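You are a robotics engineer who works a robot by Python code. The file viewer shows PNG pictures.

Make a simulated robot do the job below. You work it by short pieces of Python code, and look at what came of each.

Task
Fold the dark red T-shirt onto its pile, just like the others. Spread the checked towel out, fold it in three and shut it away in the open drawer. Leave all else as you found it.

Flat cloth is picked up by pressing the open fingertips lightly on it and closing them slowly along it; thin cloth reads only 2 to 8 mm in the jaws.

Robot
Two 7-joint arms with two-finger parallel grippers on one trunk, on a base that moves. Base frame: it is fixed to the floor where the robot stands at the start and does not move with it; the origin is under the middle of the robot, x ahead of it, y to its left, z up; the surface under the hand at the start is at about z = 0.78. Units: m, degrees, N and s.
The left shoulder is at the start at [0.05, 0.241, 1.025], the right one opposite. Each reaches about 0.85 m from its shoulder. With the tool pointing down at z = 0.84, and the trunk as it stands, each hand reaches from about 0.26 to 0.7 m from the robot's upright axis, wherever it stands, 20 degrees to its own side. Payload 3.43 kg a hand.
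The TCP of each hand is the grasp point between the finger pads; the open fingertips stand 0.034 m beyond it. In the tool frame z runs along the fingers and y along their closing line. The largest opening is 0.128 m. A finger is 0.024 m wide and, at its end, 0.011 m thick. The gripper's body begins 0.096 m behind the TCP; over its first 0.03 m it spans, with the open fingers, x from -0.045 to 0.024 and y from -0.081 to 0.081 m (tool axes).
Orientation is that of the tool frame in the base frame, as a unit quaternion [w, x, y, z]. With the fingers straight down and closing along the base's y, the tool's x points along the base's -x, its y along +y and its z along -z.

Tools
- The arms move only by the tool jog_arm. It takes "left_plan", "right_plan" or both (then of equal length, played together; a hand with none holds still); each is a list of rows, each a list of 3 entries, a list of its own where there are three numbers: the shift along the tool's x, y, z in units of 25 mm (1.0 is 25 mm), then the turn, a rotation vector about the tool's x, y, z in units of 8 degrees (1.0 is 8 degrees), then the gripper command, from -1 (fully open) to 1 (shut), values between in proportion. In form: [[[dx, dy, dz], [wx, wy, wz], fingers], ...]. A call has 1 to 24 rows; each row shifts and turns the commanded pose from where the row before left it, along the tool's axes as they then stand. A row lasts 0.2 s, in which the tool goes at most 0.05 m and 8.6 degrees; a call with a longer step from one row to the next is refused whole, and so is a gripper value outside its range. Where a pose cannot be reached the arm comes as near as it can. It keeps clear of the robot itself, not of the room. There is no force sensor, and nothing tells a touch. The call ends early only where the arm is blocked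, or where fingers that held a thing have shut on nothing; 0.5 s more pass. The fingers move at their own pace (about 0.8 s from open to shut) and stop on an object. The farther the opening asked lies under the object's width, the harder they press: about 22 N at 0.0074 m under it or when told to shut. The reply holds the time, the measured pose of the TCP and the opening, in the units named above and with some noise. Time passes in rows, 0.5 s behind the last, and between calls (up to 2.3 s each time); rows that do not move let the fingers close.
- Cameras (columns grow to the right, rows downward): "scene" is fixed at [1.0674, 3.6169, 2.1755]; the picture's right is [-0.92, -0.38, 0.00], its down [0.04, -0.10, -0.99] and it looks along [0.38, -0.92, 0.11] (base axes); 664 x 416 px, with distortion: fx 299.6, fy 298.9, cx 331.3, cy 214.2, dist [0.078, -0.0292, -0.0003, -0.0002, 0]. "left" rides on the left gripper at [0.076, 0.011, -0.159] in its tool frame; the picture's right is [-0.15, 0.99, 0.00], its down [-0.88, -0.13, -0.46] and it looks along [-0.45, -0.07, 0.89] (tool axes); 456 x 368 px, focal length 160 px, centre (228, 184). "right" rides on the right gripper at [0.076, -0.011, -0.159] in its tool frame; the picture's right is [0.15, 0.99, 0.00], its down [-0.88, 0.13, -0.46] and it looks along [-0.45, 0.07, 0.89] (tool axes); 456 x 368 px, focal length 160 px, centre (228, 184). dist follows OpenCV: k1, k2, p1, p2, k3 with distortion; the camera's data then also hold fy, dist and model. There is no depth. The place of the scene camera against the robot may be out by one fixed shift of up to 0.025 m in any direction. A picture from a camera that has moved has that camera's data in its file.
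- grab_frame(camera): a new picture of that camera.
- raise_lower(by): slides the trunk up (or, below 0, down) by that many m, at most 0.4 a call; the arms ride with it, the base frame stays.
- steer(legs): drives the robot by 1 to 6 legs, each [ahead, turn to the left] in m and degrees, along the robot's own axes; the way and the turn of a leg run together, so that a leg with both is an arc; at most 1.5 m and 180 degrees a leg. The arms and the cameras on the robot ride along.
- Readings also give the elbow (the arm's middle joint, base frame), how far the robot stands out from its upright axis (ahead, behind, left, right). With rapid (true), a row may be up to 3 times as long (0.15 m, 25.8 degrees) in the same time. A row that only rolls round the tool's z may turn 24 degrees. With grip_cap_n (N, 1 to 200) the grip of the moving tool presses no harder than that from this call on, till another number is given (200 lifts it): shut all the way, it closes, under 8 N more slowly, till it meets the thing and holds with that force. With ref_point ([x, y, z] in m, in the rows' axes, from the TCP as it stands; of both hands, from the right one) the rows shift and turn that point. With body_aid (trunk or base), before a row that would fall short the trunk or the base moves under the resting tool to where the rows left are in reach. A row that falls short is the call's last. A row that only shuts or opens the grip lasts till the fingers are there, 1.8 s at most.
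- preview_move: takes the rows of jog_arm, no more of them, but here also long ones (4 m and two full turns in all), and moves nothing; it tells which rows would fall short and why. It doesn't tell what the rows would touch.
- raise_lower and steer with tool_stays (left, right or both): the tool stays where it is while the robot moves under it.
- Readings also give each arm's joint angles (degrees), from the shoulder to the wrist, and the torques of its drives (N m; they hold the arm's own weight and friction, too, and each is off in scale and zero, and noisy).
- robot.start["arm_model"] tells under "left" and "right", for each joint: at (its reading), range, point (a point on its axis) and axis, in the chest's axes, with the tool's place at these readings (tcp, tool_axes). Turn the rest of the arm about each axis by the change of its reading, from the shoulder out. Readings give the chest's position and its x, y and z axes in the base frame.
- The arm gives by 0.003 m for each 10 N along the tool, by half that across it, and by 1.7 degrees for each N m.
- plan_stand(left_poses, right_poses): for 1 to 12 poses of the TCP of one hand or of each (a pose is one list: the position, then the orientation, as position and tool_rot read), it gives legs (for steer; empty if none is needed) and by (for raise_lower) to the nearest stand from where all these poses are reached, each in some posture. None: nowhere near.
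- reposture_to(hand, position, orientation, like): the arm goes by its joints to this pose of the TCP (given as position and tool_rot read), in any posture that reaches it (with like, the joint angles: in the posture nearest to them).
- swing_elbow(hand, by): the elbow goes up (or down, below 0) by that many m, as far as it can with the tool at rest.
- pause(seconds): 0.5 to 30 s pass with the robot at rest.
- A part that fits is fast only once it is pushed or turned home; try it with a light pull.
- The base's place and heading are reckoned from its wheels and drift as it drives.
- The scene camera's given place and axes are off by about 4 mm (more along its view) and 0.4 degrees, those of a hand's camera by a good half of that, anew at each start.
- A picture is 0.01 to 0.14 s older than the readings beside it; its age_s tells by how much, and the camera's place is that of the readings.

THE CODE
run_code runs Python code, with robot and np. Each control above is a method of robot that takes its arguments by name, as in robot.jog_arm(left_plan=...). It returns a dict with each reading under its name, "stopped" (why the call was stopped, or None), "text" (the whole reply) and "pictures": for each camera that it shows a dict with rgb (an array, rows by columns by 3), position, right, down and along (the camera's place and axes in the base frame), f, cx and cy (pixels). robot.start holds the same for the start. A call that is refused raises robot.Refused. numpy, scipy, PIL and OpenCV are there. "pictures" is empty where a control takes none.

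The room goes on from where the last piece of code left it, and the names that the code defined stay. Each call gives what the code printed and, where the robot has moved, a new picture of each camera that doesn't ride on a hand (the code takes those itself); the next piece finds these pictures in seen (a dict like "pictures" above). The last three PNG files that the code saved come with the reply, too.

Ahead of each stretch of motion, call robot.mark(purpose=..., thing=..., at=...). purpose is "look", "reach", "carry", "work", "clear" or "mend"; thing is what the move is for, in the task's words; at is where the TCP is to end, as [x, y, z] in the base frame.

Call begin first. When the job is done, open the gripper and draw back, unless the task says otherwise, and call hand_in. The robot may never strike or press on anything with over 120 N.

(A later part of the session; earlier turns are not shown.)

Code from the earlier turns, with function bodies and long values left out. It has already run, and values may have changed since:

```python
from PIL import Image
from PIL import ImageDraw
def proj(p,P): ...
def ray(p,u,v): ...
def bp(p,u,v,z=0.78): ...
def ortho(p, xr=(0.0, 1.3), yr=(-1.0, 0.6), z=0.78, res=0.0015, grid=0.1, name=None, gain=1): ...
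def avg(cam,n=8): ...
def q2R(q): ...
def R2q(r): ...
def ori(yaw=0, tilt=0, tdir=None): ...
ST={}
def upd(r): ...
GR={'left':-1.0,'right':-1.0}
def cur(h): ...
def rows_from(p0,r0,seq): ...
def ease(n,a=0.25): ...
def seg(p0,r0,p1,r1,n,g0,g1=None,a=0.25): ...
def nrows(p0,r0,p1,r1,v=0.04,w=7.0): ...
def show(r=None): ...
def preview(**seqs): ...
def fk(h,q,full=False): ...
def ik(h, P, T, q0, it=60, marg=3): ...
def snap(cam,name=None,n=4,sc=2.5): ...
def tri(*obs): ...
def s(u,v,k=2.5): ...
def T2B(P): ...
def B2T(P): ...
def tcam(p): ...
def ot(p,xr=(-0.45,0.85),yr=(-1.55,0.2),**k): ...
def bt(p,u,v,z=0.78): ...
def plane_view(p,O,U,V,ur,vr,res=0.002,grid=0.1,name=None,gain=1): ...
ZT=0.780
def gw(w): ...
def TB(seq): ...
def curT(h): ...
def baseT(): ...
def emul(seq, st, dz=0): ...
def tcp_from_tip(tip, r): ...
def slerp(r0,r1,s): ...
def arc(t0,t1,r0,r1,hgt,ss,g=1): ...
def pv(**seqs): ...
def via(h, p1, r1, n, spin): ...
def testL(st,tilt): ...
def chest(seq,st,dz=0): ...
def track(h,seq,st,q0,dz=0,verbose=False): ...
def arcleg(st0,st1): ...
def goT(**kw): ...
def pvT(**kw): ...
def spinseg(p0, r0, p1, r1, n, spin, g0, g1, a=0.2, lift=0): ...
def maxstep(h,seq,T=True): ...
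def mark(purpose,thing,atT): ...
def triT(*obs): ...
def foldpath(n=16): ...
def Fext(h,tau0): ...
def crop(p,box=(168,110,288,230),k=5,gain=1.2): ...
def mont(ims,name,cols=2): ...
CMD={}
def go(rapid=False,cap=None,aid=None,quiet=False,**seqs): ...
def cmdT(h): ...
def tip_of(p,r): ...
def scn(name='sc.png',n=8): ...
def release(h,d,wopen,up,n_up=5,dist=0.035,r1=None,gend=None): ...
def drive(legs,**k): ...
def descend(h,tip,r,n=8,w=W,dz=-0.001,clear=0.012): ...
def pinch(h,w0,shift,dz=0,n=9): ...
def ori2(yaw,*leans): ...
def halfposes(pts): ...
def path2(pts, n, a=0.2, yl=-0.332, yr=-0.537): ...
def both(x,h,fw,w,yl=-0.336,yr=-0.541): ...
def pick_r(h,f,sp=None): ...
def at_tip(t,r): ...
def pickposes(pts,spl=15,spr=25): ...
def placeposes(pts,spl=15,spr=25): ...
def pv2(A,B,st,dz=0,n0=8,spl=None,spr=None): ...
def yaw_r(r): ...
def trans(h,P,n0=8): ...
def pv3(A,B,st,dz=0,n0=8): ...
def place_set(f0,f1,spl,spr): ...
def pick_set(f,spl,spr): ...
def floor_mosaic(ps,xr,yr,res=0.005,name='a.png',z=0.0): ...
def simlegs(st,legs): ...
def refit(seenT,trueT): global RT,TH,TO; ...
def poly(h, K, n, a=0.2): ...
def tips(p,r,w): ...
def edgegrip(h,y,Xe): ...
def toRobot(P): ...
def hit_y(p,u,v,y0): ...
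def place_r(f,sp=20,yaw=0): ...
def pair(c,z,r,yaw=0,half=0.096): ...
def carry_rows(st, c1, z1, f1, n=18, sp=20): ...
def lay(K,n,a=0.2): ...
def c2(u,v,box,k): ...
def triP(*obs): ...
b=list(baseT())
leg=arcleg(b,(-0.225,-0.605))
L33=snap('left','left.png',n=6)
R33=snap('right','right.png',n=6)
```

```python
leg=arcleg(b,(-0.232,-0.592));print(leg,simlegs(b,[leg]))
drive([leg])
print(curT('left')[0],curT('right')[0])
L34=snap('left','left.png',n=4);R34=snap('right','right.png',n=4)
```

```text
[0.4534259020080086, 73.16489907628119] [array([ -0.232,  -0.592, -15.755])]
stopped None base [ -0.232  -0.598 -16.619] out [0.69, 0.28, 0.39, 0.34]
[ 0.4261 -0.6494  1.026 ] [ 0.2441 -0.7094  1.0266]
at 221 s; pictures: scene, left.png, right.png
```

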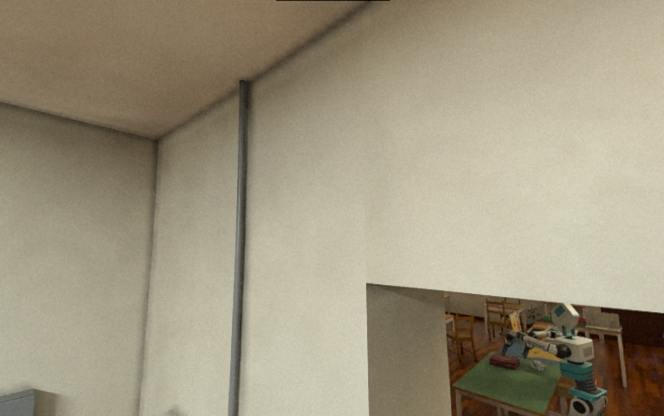

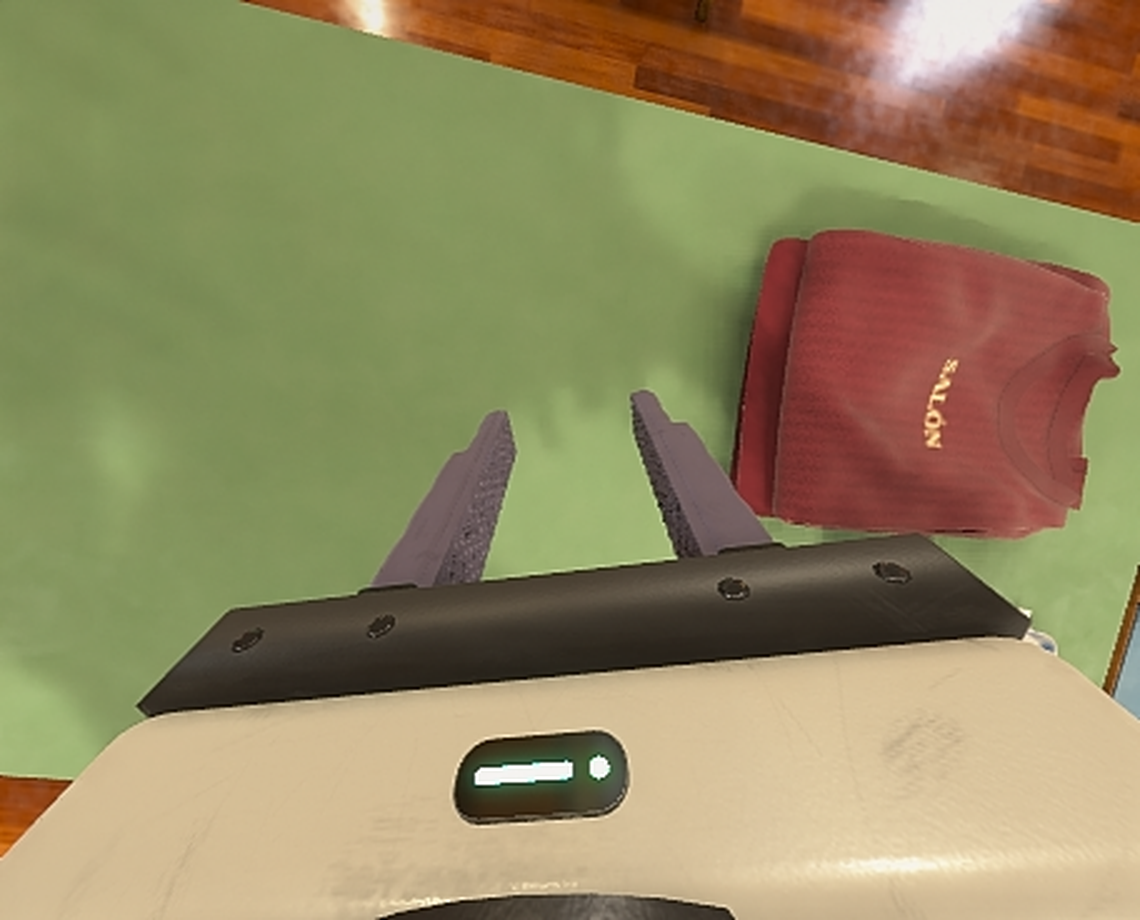

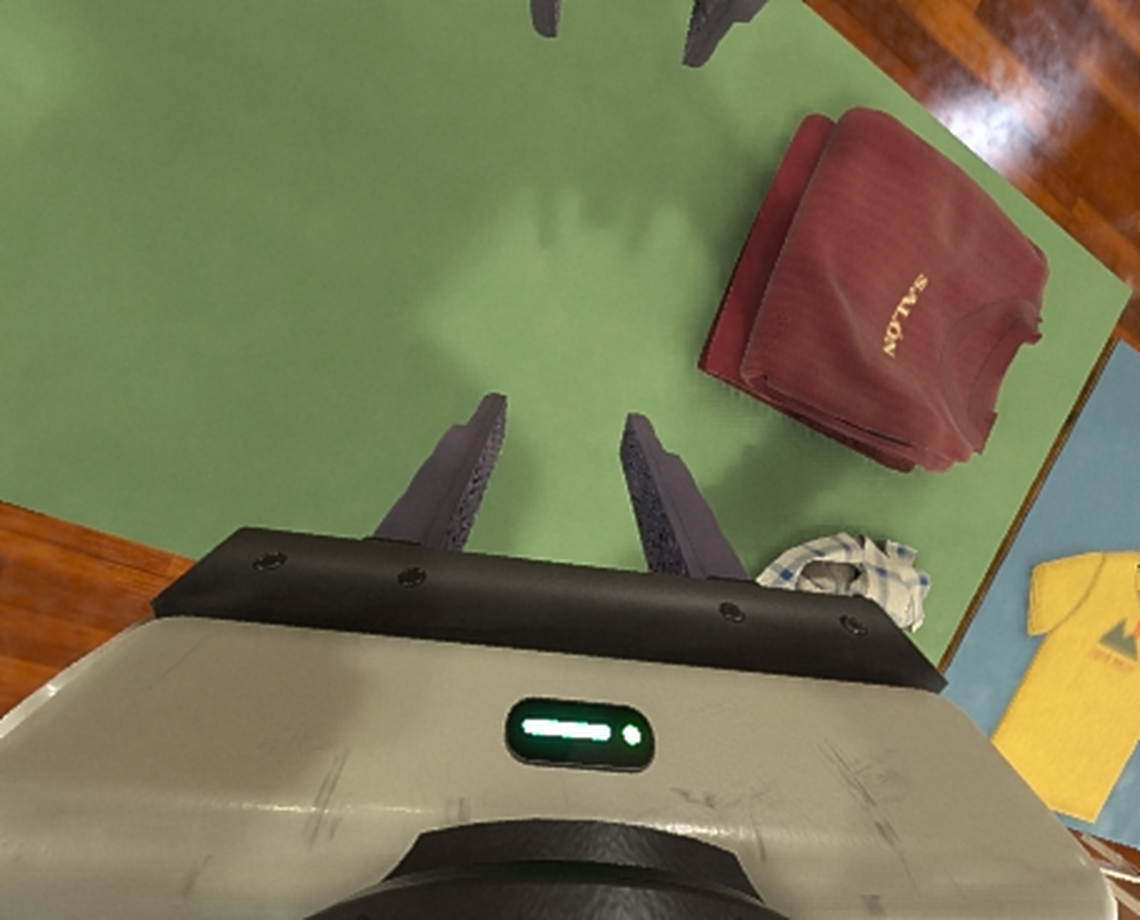

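```python
for nm,a,b in[('our fold far',(818,235),(848,112)),('pile fold far',(776,241),(808,116)),('S',(951,362),(921,277)),('N',(933,447),(888,354)),('our fold near',(775,519),(743,372)),('neck far',(1118,372),(1041,338)),('hem flap near',(1087,460),(997,414)),('shoulder far',(1109,290),(1046,262)),('near end',(1066,526),(970,458))]:
    print(nm,triT((L34,*a),(R34,*b)))
print('pile near corner',bt(R34,*s(699,366),z=0.785),'far edge',bt(L34,*s(241,0)),bt(L34,*s(1139,225)),'FR corner',bt(R34,*s(1131,292)),'front',bt(R34,*s(0,500)),bt(R34,*s(190,557)))
mont([crop(L34,(280,80,456,225),5,1.2),crop(R34,(270,35,430,195),5,1.6)],'a.png')
```

```text
our fold far (array([ 0.6546, -0.8577,  0.8261]), np.float64(2.2))
pile fold far (array([ 0.6567, -0.8341,  0.7964]), np.float64(1.9))
S (array([ 0.5652, -1.0124,  0.837 ]), np.float64(3.1))
N (array([ 0.4835, -1.0248,  0.8315]), np.float64(2.4))
our fold near (array([ 0.3848, -0.8771,  0.8356]), np.float64(1.4))
neck far (array([ 0.5909, -1.1909,  0.8405]), np.float64(3.3))
hem flap near (array([ 0.5027, -1.2085,  0.8261]), np.float64(3.2))
shoulder far (array([ 0.6609, -1.1482,  0.8412]), np.float64(5.2))
near end (array([ 0.4306, -1.1732,  0.8482]), np.float64(3.3))
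pile near corner [ 0.3833 -0.8513  0.785 ] far edge [ 0.7542 -0.3103  0.78  ] [ 0.7804 -1.2646  0.78  ] FR corner [ 0.7669 -1.3702  0.78  ] front [-0.0133 -0.3346  0.78  ] [-0.0081 -0.481   0.78  ]
at 221 s; pictures: a.png
```

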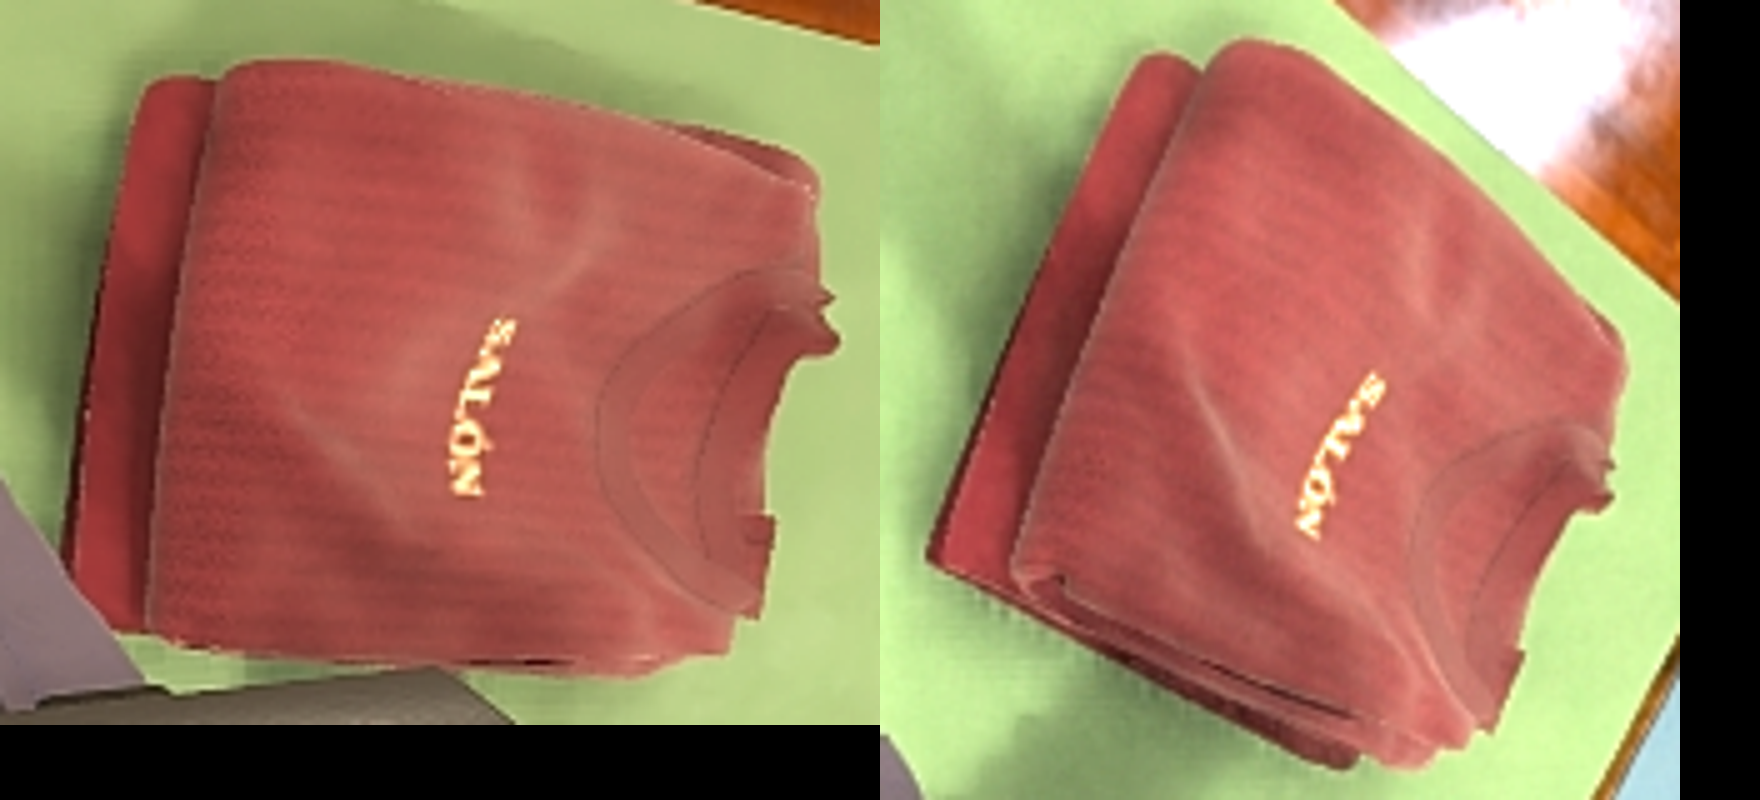

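```python
refit([[0.6567,-0.834,0],[0.3833,-0.851,0],[-0.011,-0.41,0],[0.754,-0.31,0]],[[0.645,-0.867,0],[0.378,-0.884,0],[0,-0.443,0],[0.757,-0.345,0]])
print(np.degrees(np.arctan2(*(-curT('right')[1].as_matrix()[[1,0],0]))))
rH=ori(150,6,-30); pH=np.array([0.23,-1.19,0.965])
qr=seg(*curT('right'),pH,rH,16,gw(0.06),gw(0.09),a=0.2)
rL=ori(150,25,-60); pLh=np.array([0.20,-0.78,1.0])
ql=[curT('left')+(gw(0.06),)]*5+seg(*curT('left'),pLh,rL,11,gw(0.06),gw(0.05),a=0.25)
print(maxstep('right',qr),maxstep('left',ql));t=pvT(left=ql,right=qr);print(t)
```

```text
frame -19.12987947266443 [0.5588 0.3234 0.    ] base [ -0.232  -0.622 -17.37 ]
-159.1536353402012
(np.float64(0.0331782515085364), np.float64(3.752678821253004)) (np.float64(0.027322604527053658), np.float64(5.569525842998435))
every row is in reach
at 221 s; pictures: scene
```

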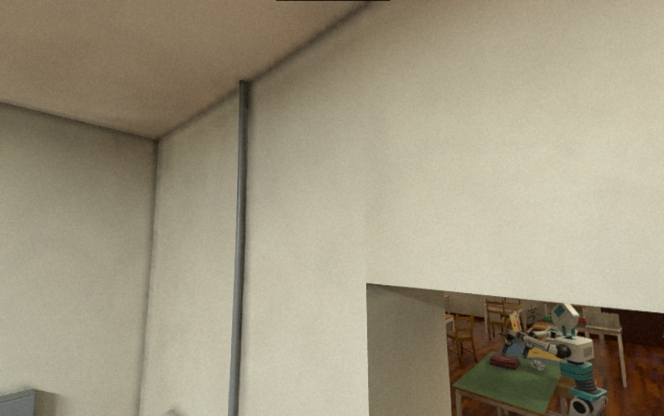

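```python
rL=ori(120,32,-60); pLh=np.array([0.13,-0.90,0.955])
ql=[curT('left')+(gw(0.06),)]*3+seg(*curT('left'),pLh,rL,14,gw(0.06),gw(0.07),a=0.2)
qr=seg(*curT('right'),pH,rH,15,gw(0.06),gw(0.10),a=0.2);qr+=[qr[-1]]*2
print(maxstep('right',qr),maxstep('left',ql));t=pvT(left=ql,right=qr);print(t)
if 'every' in t:
    mark('reach','checked towel',pH); goT(left=ql,right=qr)
    L35=snap('left','left.png',n=8);R35=snap('right','right.png',n=8)
```

```text
(np.float64(0.035390134942438756), np.float64(4.00285740933654)) (np.float64(0.031143378292021656), np.float64(6.532099890875915))
every row is in reach
left err mm [-0.3  0.4  0.1] deg 0.2 w 0.0687 q [103.0, -2.9, -111.6, 99.4, -113.5, 51.9, 72.9]
right err mm [-0.3 -0.1  0.7] deg 0.1 w 0.1002 q [87.0, 43.3, -85.9, 55.5, -95.3, 85.0, 24.9]
  T left [ 0.1296 -0.8998  0.9551] tau [12.35, 1.87, 5.64, -1.12, -0.66, -0.22, 0.12] elbow [ 0.1662 -0.5334  1.272 ]
  T right [ 0.2298 -1.1902  0.9657] tau [16.17, 0.32, 4.47, 0.25, 0.0, -0.19, 0.02] elbow [-0.0884 -1.1298  1.199 ]
at 225 s; pictures: scene, left.png, right.png
```

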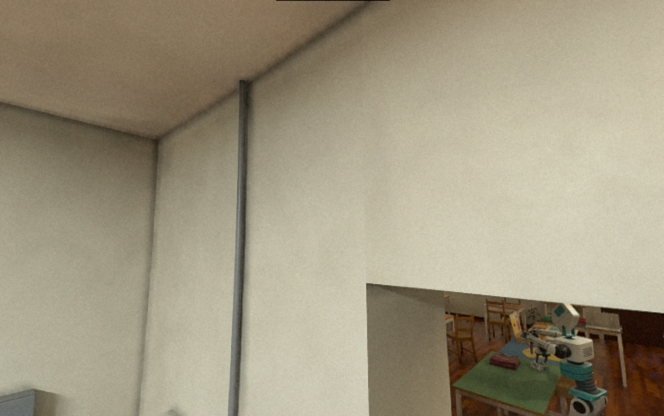

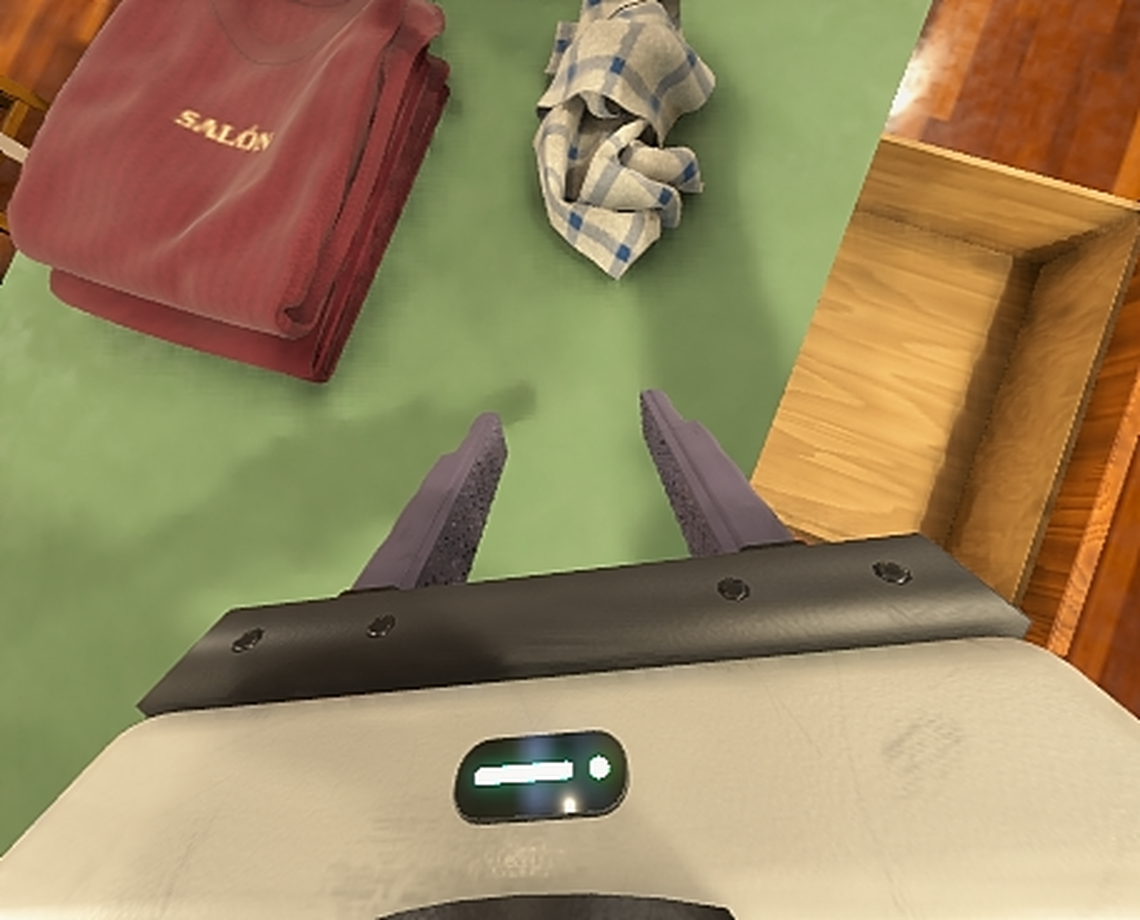

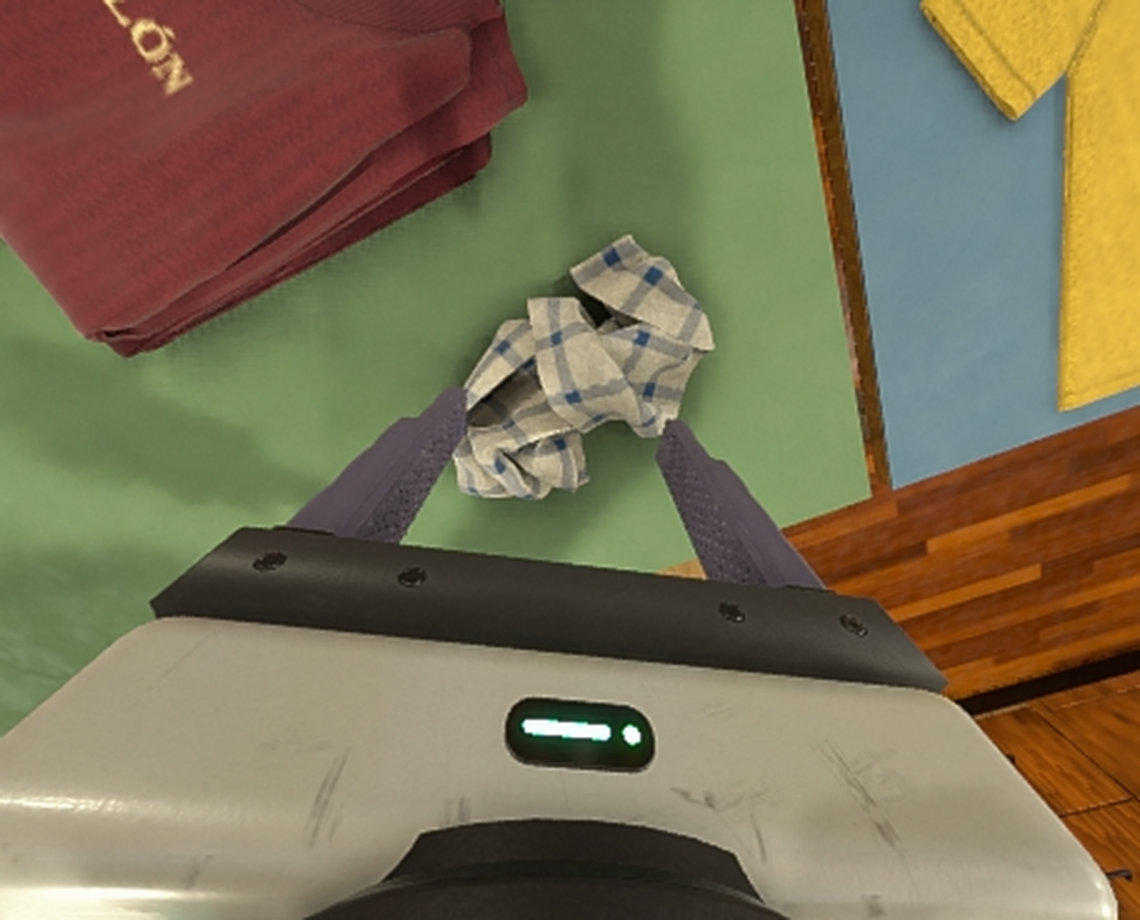

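```python
bL=(205,0,295,120);bR=(175,85,295,205)
crop(L35,bL,9,1.25).save('a.png');crop(R35,bR,9,1.5).save('b.png')
print('B',triT((L35,616,279),(R35,453,458)),'A',triT((L35,545,70),(R35,569,272)))
print('front edge',bt(L35,*s(936,0)),bt(L35,*s(750,483)),bt(R35,*s(871,497)),bt(R35,*s(795,0)))
```

```text
B (array([ 0.1874, -1.0678,  0.7783]), np.float64(6.7)) A (array([ 0.306 , -1.2229,  0.8004]), np.float64(0.5))
front edge [ 0.0036 -1.4153  0.78  ] [-0.0012 -0.9458  0.78  ] [ 0.0098 -1.4255  0.78  ] [ 0.4035 -1.4213  0.78  ]
at 225 s; pictures: a.png, b.png
```

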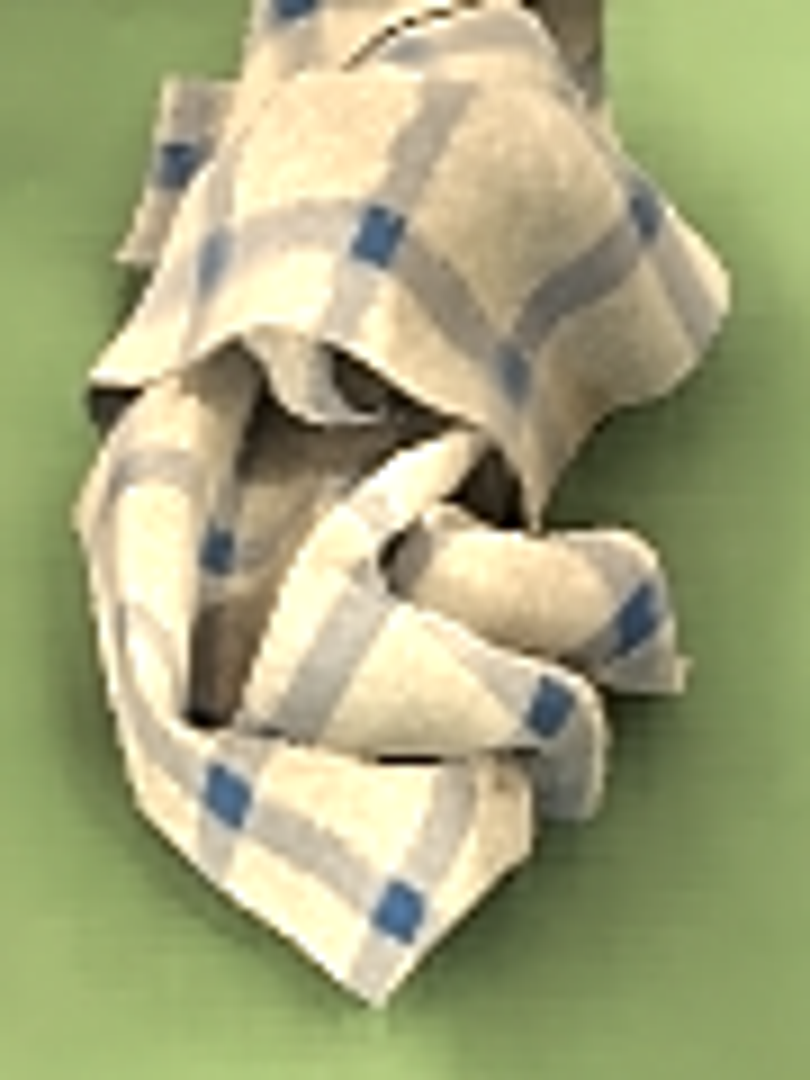

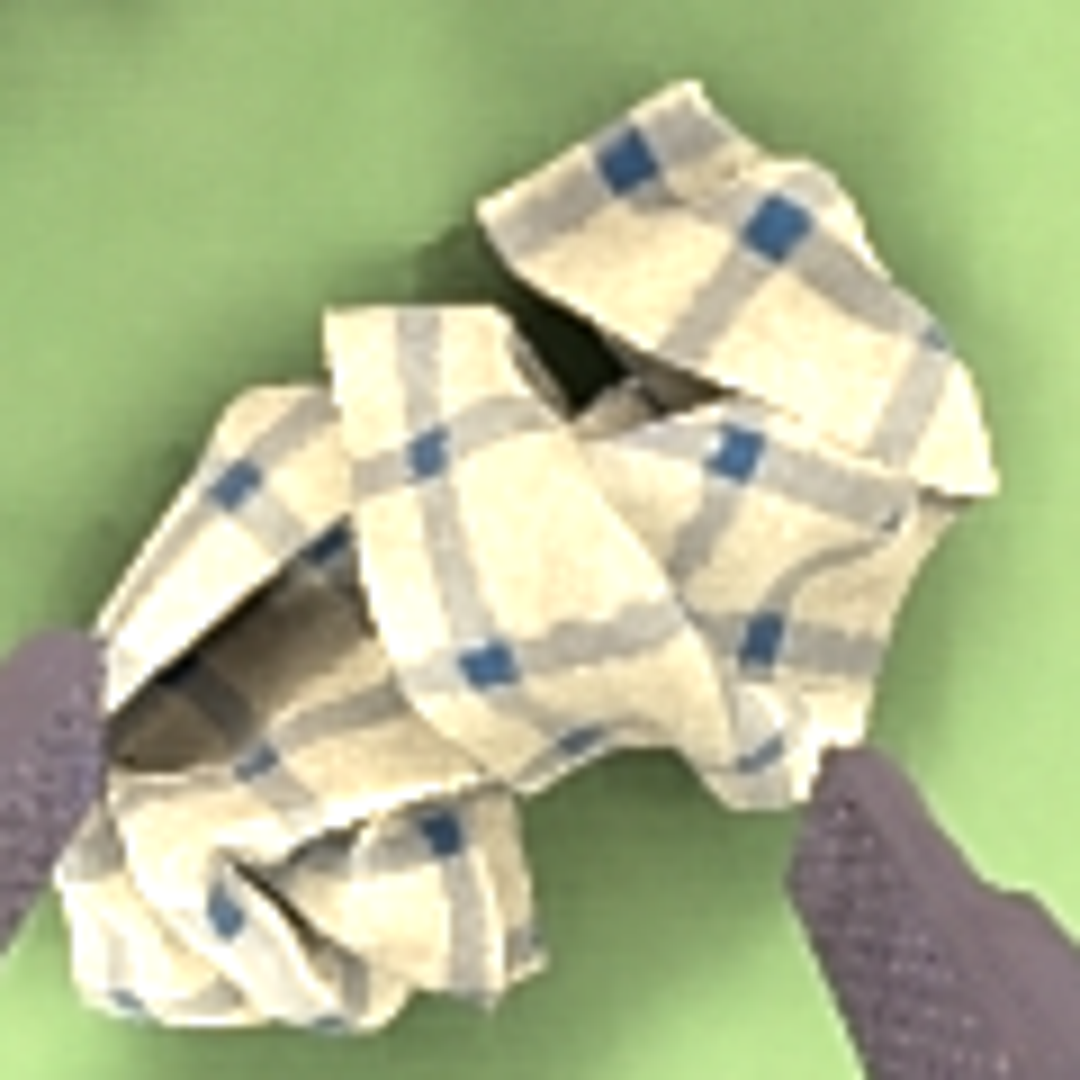

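```python
print([bt(R35,*c2(*uv,bR[:2],9),z=z) for uv,z in[((480,205),0.795),((695,82),0.787),((628,160),0.786),((778,228),0.814),((675,375),0.825)]])
rA=ori(121,26,-59); tA=np.array([0.294,-1.250,ZT])
CMD.clear()
qr=poly('right',[(tcp_from_tip(tA+[-0.005,0.005,0.085],rA),rA,gw(0.05)),(tcp_from_tip(tA+[0,0,0.052],rA),rA,gw(0.044))],8,a=0.3)
fin=[(tcp_from_tip(tA+[0,0,-0.002],rA),rA,gw(0.044))]
t=pvT(right=qr+fin);print(t)
if 'every' in t:
    mark('reach','checked towel (far corner)',fin[0][0]); goT(right=qr)
    R36=snap('right');L36=snap('left'); im=crop(R36,(168,100,288,220),7,1.4); d=ImageDraw.Draw(im)
    for sg in(-1,1):
        for z in(0.78,):
            pts=[proj(R36,T2B(np.r_[tA[:2],z]+sg*a*rA.as_matrix()[:,1]+b*np.array([np.cos(np.radians(-59)),np.sin(np.radians(-59)),0]))) for a,b in[(0.022,-0.022),(0.022,0.002),(0.031,0.002),(0.031,-0.022)]]
            d.polygon([((u-168+.5)*7,(v-100+.5)*7) for u,v in pts],outline='red')
    im.save('a.png')
```

```text
[array([ 0.3088, -1.2243,  0.795 ]), array([ 0.3143, -1.2756,  0.787 ]), array([ 0.3057, -1.2576,  0.786 ]), array([ 0.2814, -1.2778,  0.814 ]), array([ 0.2636, -1.248 ,  0.825 ])]
every row is in reach
right err mm [ 0.3 -0.5  0.3] deg 0.1 w 0.043 q [77.2, 34.0, -91.1, 45.0, -115.0, 62.3, 61.3]
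  T right [ 0.2868 -1.2376  0.8681] tau [16.51, 1.84, 3.25, -0.31, -0.32, -0.26, -0.02] elbow [-0.054  -1.0978  1.15  ]
at 228 s; pictures: scene, a.png
```

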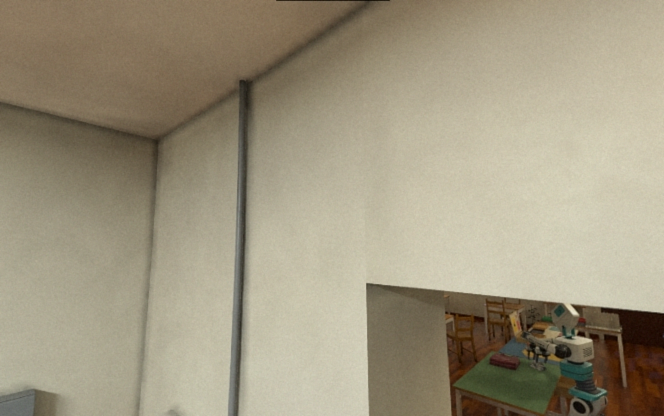

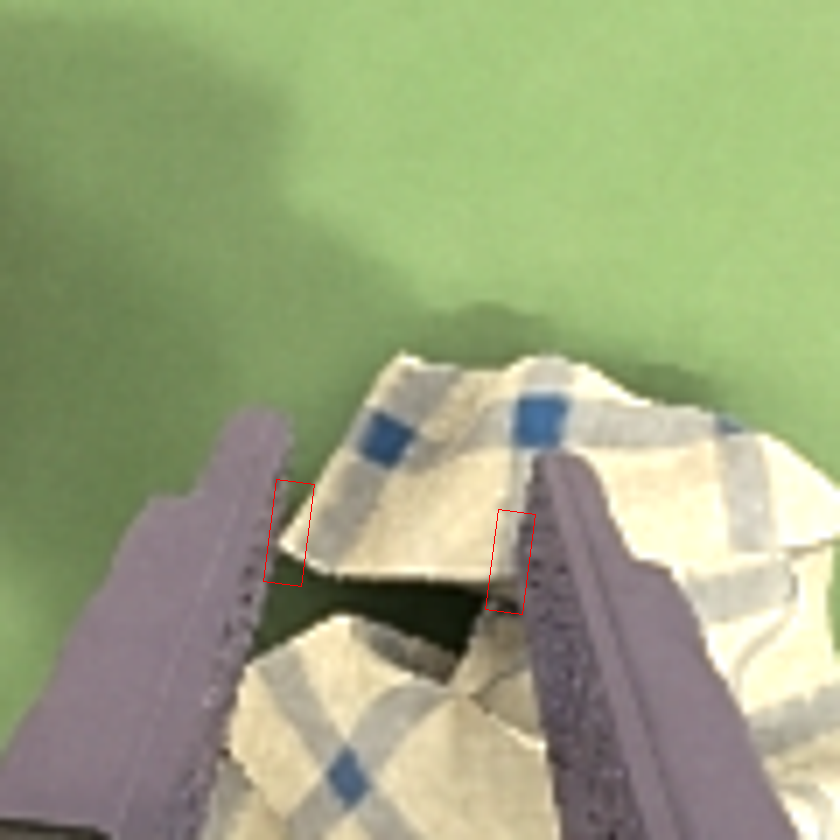

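```python
import inspect
print(curT('right'),curT('left'),baseT())
R37=snap('right','r37.png'); L37=snap('left','l37.png')
```

```text
(array([ 0.2868, -1.2376,  0.8681]), Rotation.from_matrix(array([[ 0.4609, -0.8582,  0.2257],
                            [-0.7712, -0.5133, -0.3765],
                            [ 0.439 , -0.0005, -0.8985]]))) (array([ 0.1298, -0.8995,  0.955 ]), Rotation.from_matrix(array([[ 0.424 , -0.8658,  0.2656],
                            [-0.7336, -0.5003, -0.4599],
                            [ 0.5311,  0.0001, -0.8473]]))) (np.float64(-0.23205479314293587), np.float64(-0.6225612402405746), -17.37012052733557)
at 228 s; pictures: r37.png, l37.png
```

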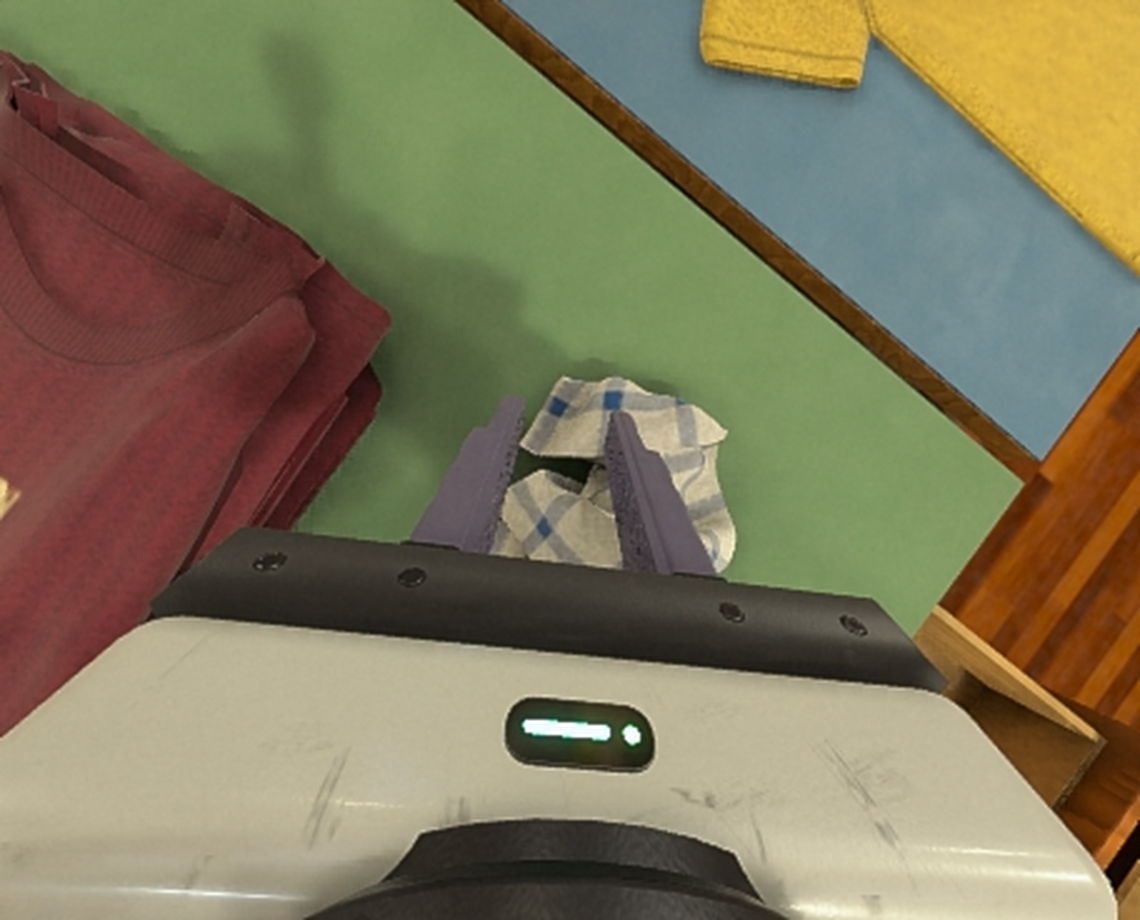

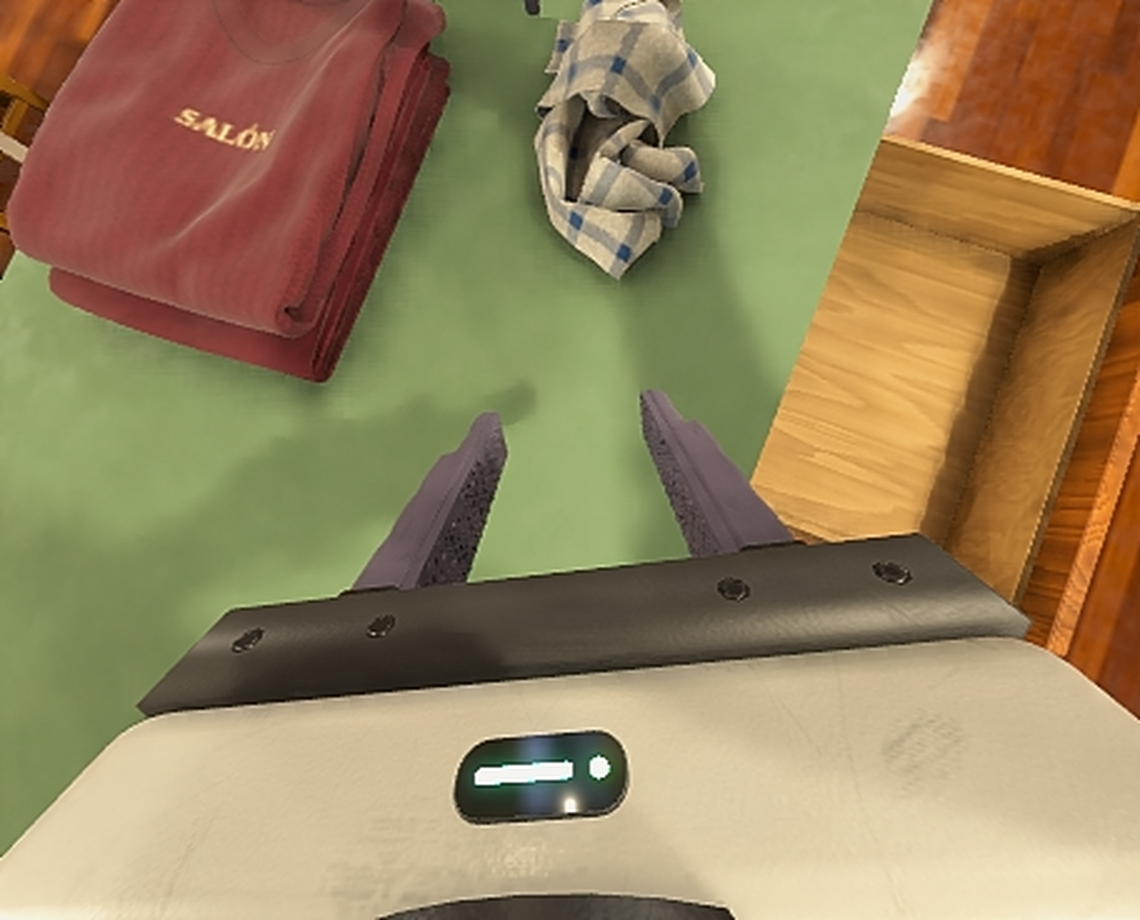

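```python
from PIL import ImageDraw
def overlay(p,box,k,polys,name,gain=1.0):
    im=Image.fromarray(np.clip(p['rgb']*gain,0,255).astype(np.uint8)).crop(box).resize(((box[2]-box[0])*k,(box[3]-box[1])*k),Image.LANCZOS)
    d=ImageDraw.Draw(im)
    for P,col in polys:
        q=[]
        for x in P:
            v=T2B(np.array(x,float))-np.array(p['position']); zc=v@np.array(p['along'])
            u=p['cx']+p['f']*(v@np.array(p['right']))/zc; w=p['cy']+p['f']*(v@np.array(p['down']))/zc
            q.append(((u+0.5-box[0])*k,(w+0.5-box[1])*k))
        d.line(q+[q[0]],fill=col,width=2)
    im.save(name); return im
def feet(tip,r,w):
    M=r.as_matrix(); y=M[:,1].copy(); y[2]=0; y/=np.linalg.norm(y); x=np.array([y[1],-y[0],0]); out=[]
    for sg in(1,-1):
        out.append([np.array(tip)+y*sg*a+x*b for a,b in[(w/2,-0.012),(w/2,0.012),(w/2+0.011,0.012),(w/2+0.011,-0.012)]])
    return out
tA2=np.array([0.298,-1.257,0.785])
overlay(R37,(190,130,310,240),9,[(f,'red') for f in feet(tA2,rA,0.044)]+[(f,'yellow') for f in feet([0.294,-1.25,0.785],rA,0.044)],'o.png')
```

```text
at 228 s; pictures: o.png
```

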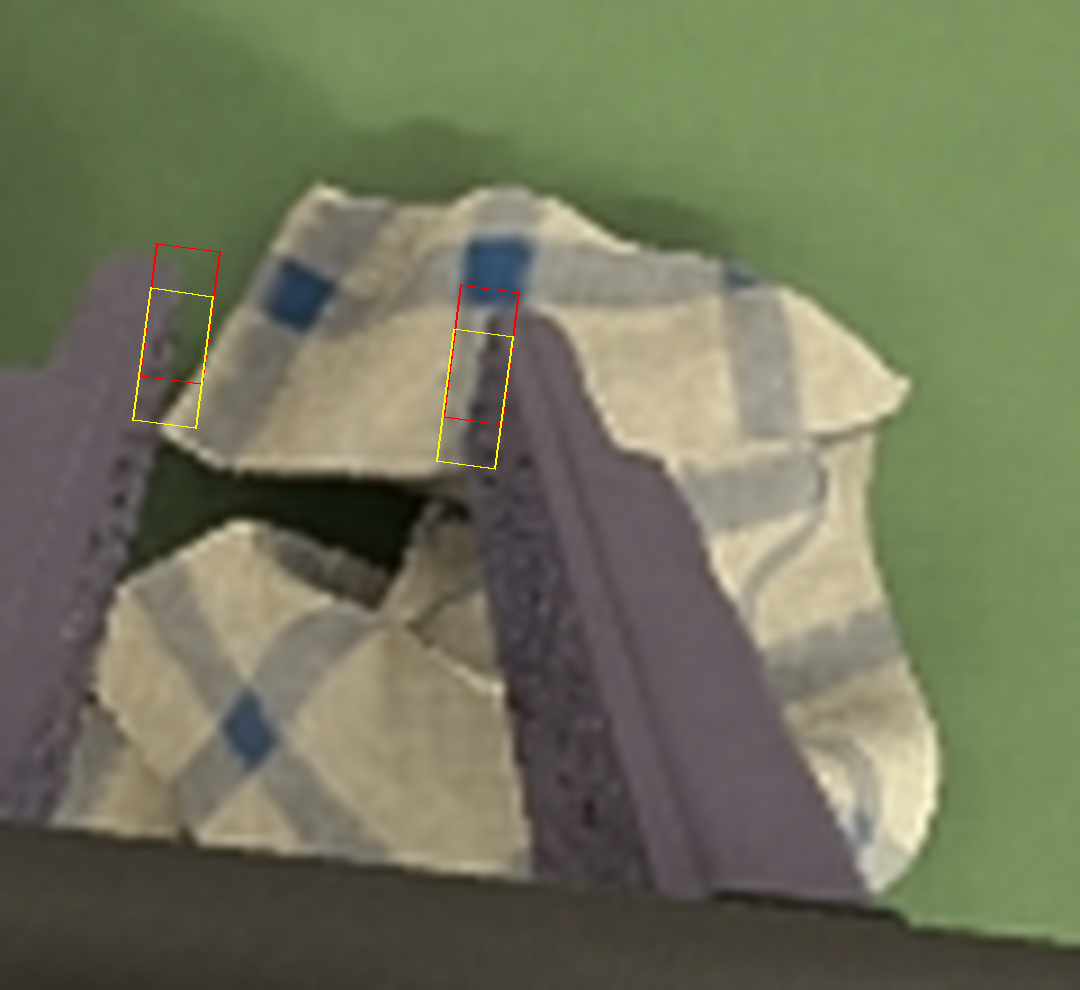

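```python
box=(190,130,310,240)
for nm,(u,v),z in [('A',(165,430),0.795),('A',(165,430),0.783),('mid',(240,310),0.79),('mid',(240,310),0.783),('A2',(320,185),0.783),('e2',(440,475),0.81),('blue1',(298,295),0.79),('blue2',(498,268),0.805)]:
    print(nm,z,np.round(bt(R37,*c2(u,v,box,9),z),4))
M=rA.as_matrix(); print(M[:,1])
print(np.round(B2T(R37['position']),3))
tA2=np.array([0.295,-1.256,0.785])
overlay(R37,box,9,[(f,'red') for f in feet(tA2,rA,0.036)],'o.png')
crop(L37,(200,0,300,120),8,1.2).save('c.png')
```

```text
A 0.795 [ 0.31   -1.2251  0.795 ]
A 0.783 [ 0.3108 -1.2248  0.783 ]
mid 0.79 [ 0.3132 -1.2497  0.79  ]
mid 0.783 [ 0.3137 -1.2503  0.783 ]
A2 0.783 [ 0.3164 -1.2771  0.783 ]
e2 0.81 [ 0.2694 -1.2476  0.81  ]
blue1 0.79 [ 0.3068 -1.2582  0.79  ]
blue2 0.805 [ 0.2828 -1.2812  0.805 ]
[-0.8572 -0.515   0.    ]
[ 0.295 -1.231  1.045]
at 228 s; pictures: o.png, c.png
```

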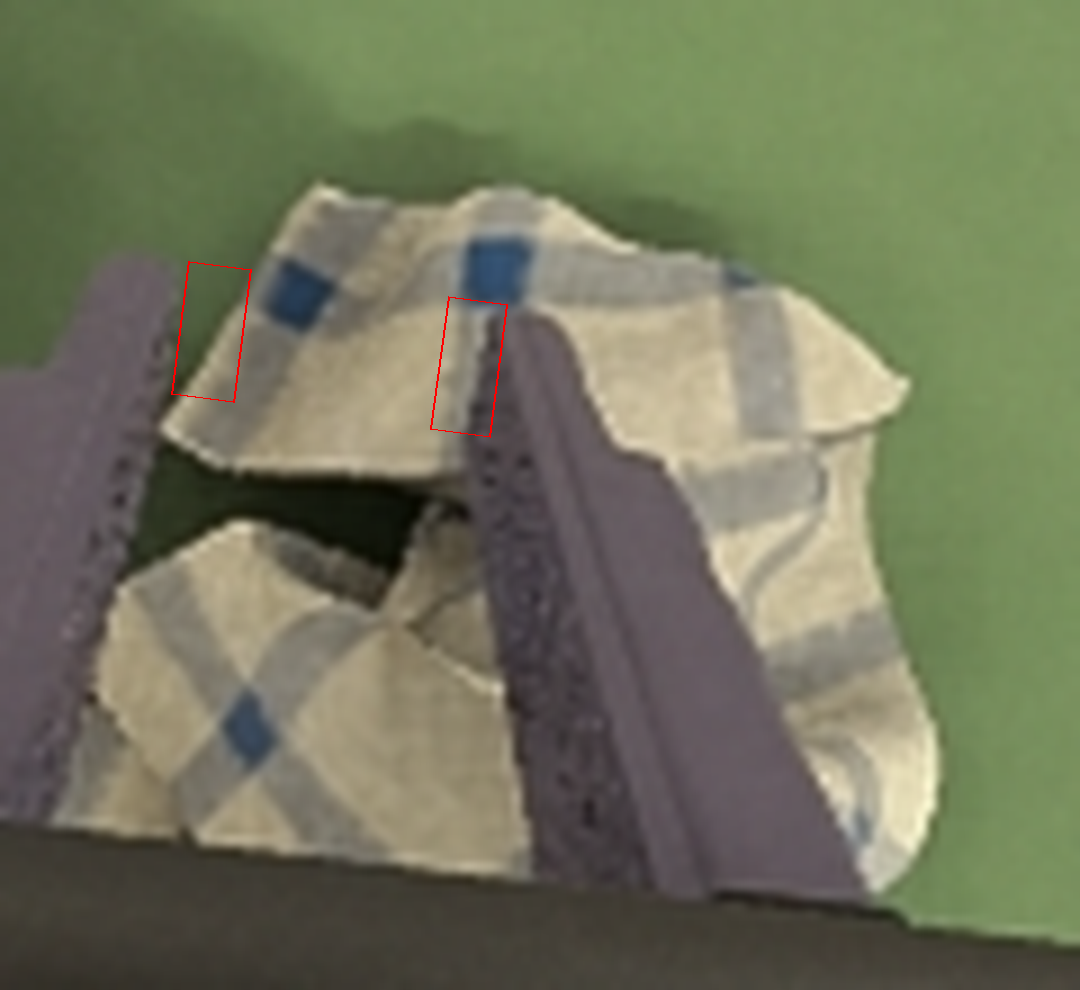

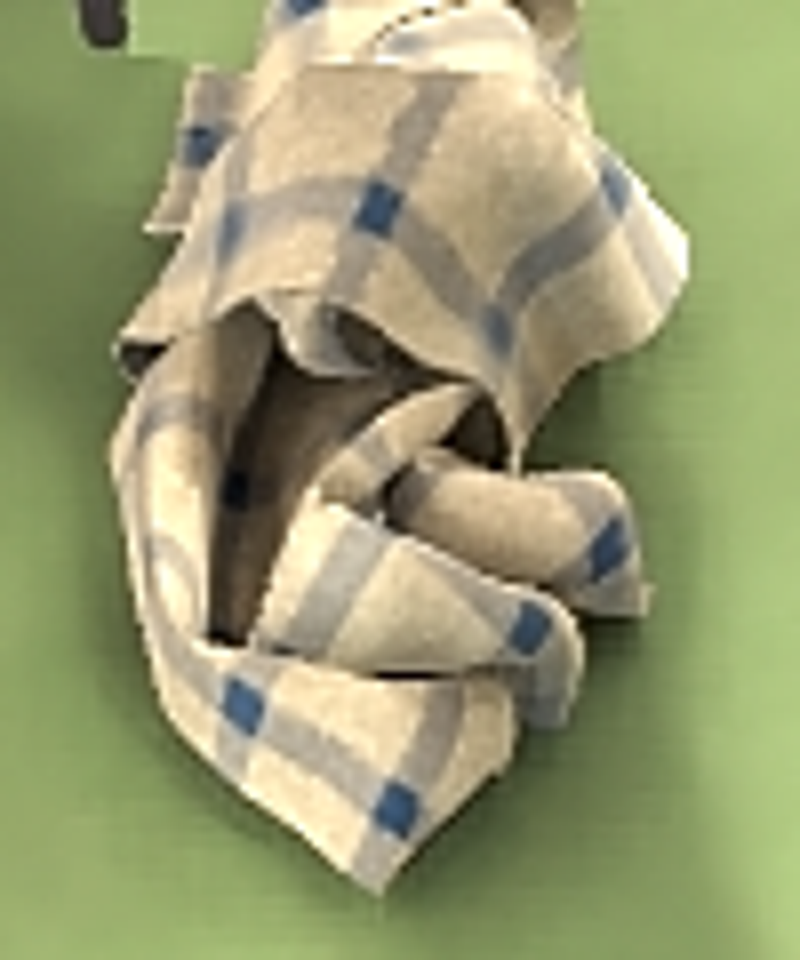

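```python
tA=np.array([0.296,-1.254,0.78])
p0,r0=cmdT('right')
sq=seg(p0,r0,tcp_from_tip(tA+[0,0,0.012],rA),rA,3,GR['right'],gw(0.036),a=0.3)
sq+=seg(sq[-1][0],rA,tcp_from_tip(tA+[0,0,-0.001],rA),rA,3,gw(0.036),a=0)
print(pvT(right=sq))
tau0=np.array(ST['right_joint torques'])
mark('reach','checked towel',sq[-1][0])
goT(right=sq)
print(Fext('right',tau0), tip_of(*curT('right')))
R38=snap('right'); L38=snap('left')
mont([crop(R38,(180,120,300,240),6),crop(L38,(180,0,300,120),6)],'m.png',2)
```

```text
every row is in reach
right err mm [ 0.6 -0.9  4.7] deg 0.4 w 0.0355 q [72.3, 27.7, -90.6, 32.5, -114.0, 55.8, 56.9]
  T right [ 0.2892 -1.2418  0.8195] tau [13.41, 0.13, 1.88, -0.13, 0.34, -0.41, 0.05] elbow [-0.0366 -1.0716  1.123 ]
[-2.5796 -0.4677  6.8647] [ 0.2967 -1.2548  0.7837]
at 230 s; pictures: scene, m.png
```

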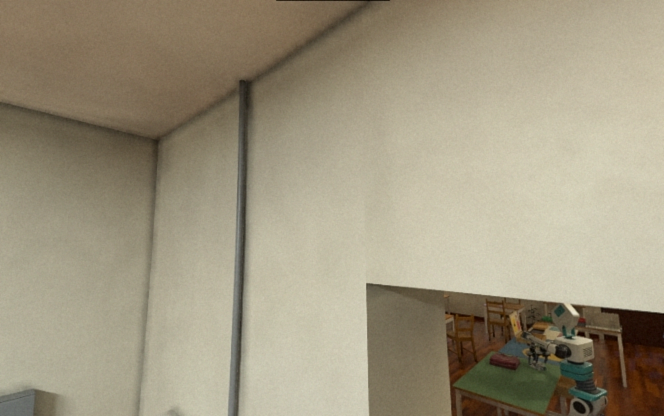

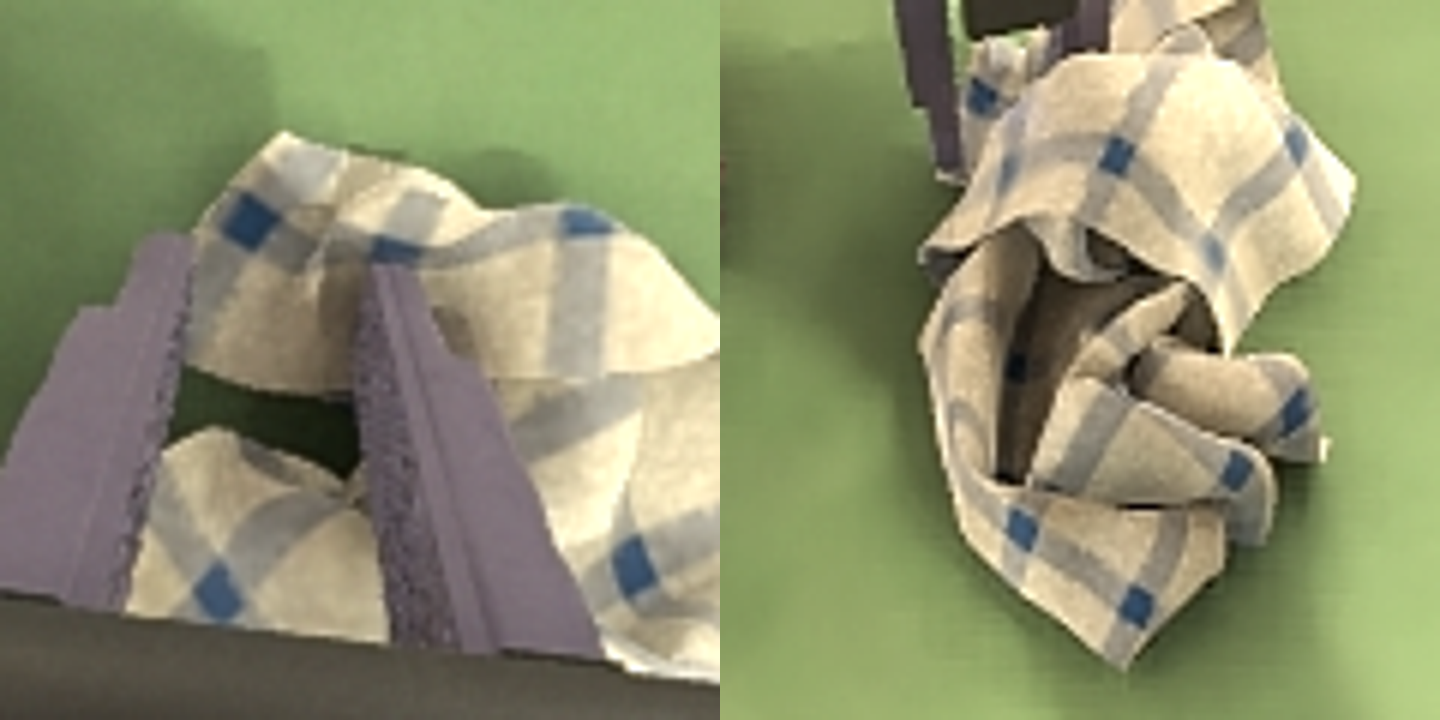

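```python
rA2=ori2(121,(26,-59),(4,-149))
print(rA2.as_matrix()[:,1])
yin=np.array([np.cos(np.radians(-149)),np.sin(np.radians(-149)),0])
sq=[(tcp_from_tip(tA+[0,0,-0.0012],rA2),rA2,gw(0.036))]
ws=list(np.linspace(0.036,0.008,8)[1:])+[0,0,0]
fr=[0]+list(np.linspace(0,1,8)[1:])+[1,1]
for w,f in zip(ws,fr): sq.append((tcp_from_tip(tA+yin*0.010*f+[0,0,-0.0012],rA2),rA2,gw(w)))
print(pvT(right=sq))
mark('reach','checked towel',sq[-1][0])
goT(right=sq)
print(Fext('right',tau0), tip_of(*curT('right')))
R39=snap('right'); L39=snap('left')
mont([crop(R39,(180,120,300,240),6),crop(L39,(180,0,300,120),6)],'m.png',2)
```

```text
[-0.8551 -0.5138  0.0698]
every row is in reach
right err mm [ 3.1 -0.8  4.4] deg 0.6 w 0.0023 q [72.6, 25.6, -91.9, 29.6, -115.0, 57.7, 55.8]
  T right [ 0.2848 -1.2451  0.8189] tau [12.73, 2.56, 0.91, -0.75, 0.06, 0.23, -0.03] elbow [-0.0291 -1.0627  1.123 ]
[0.4113 1.6956 6.0378] [ 0.2908 -1.2592  0.7832]
at 232 s; pictures: scene, m.png
```

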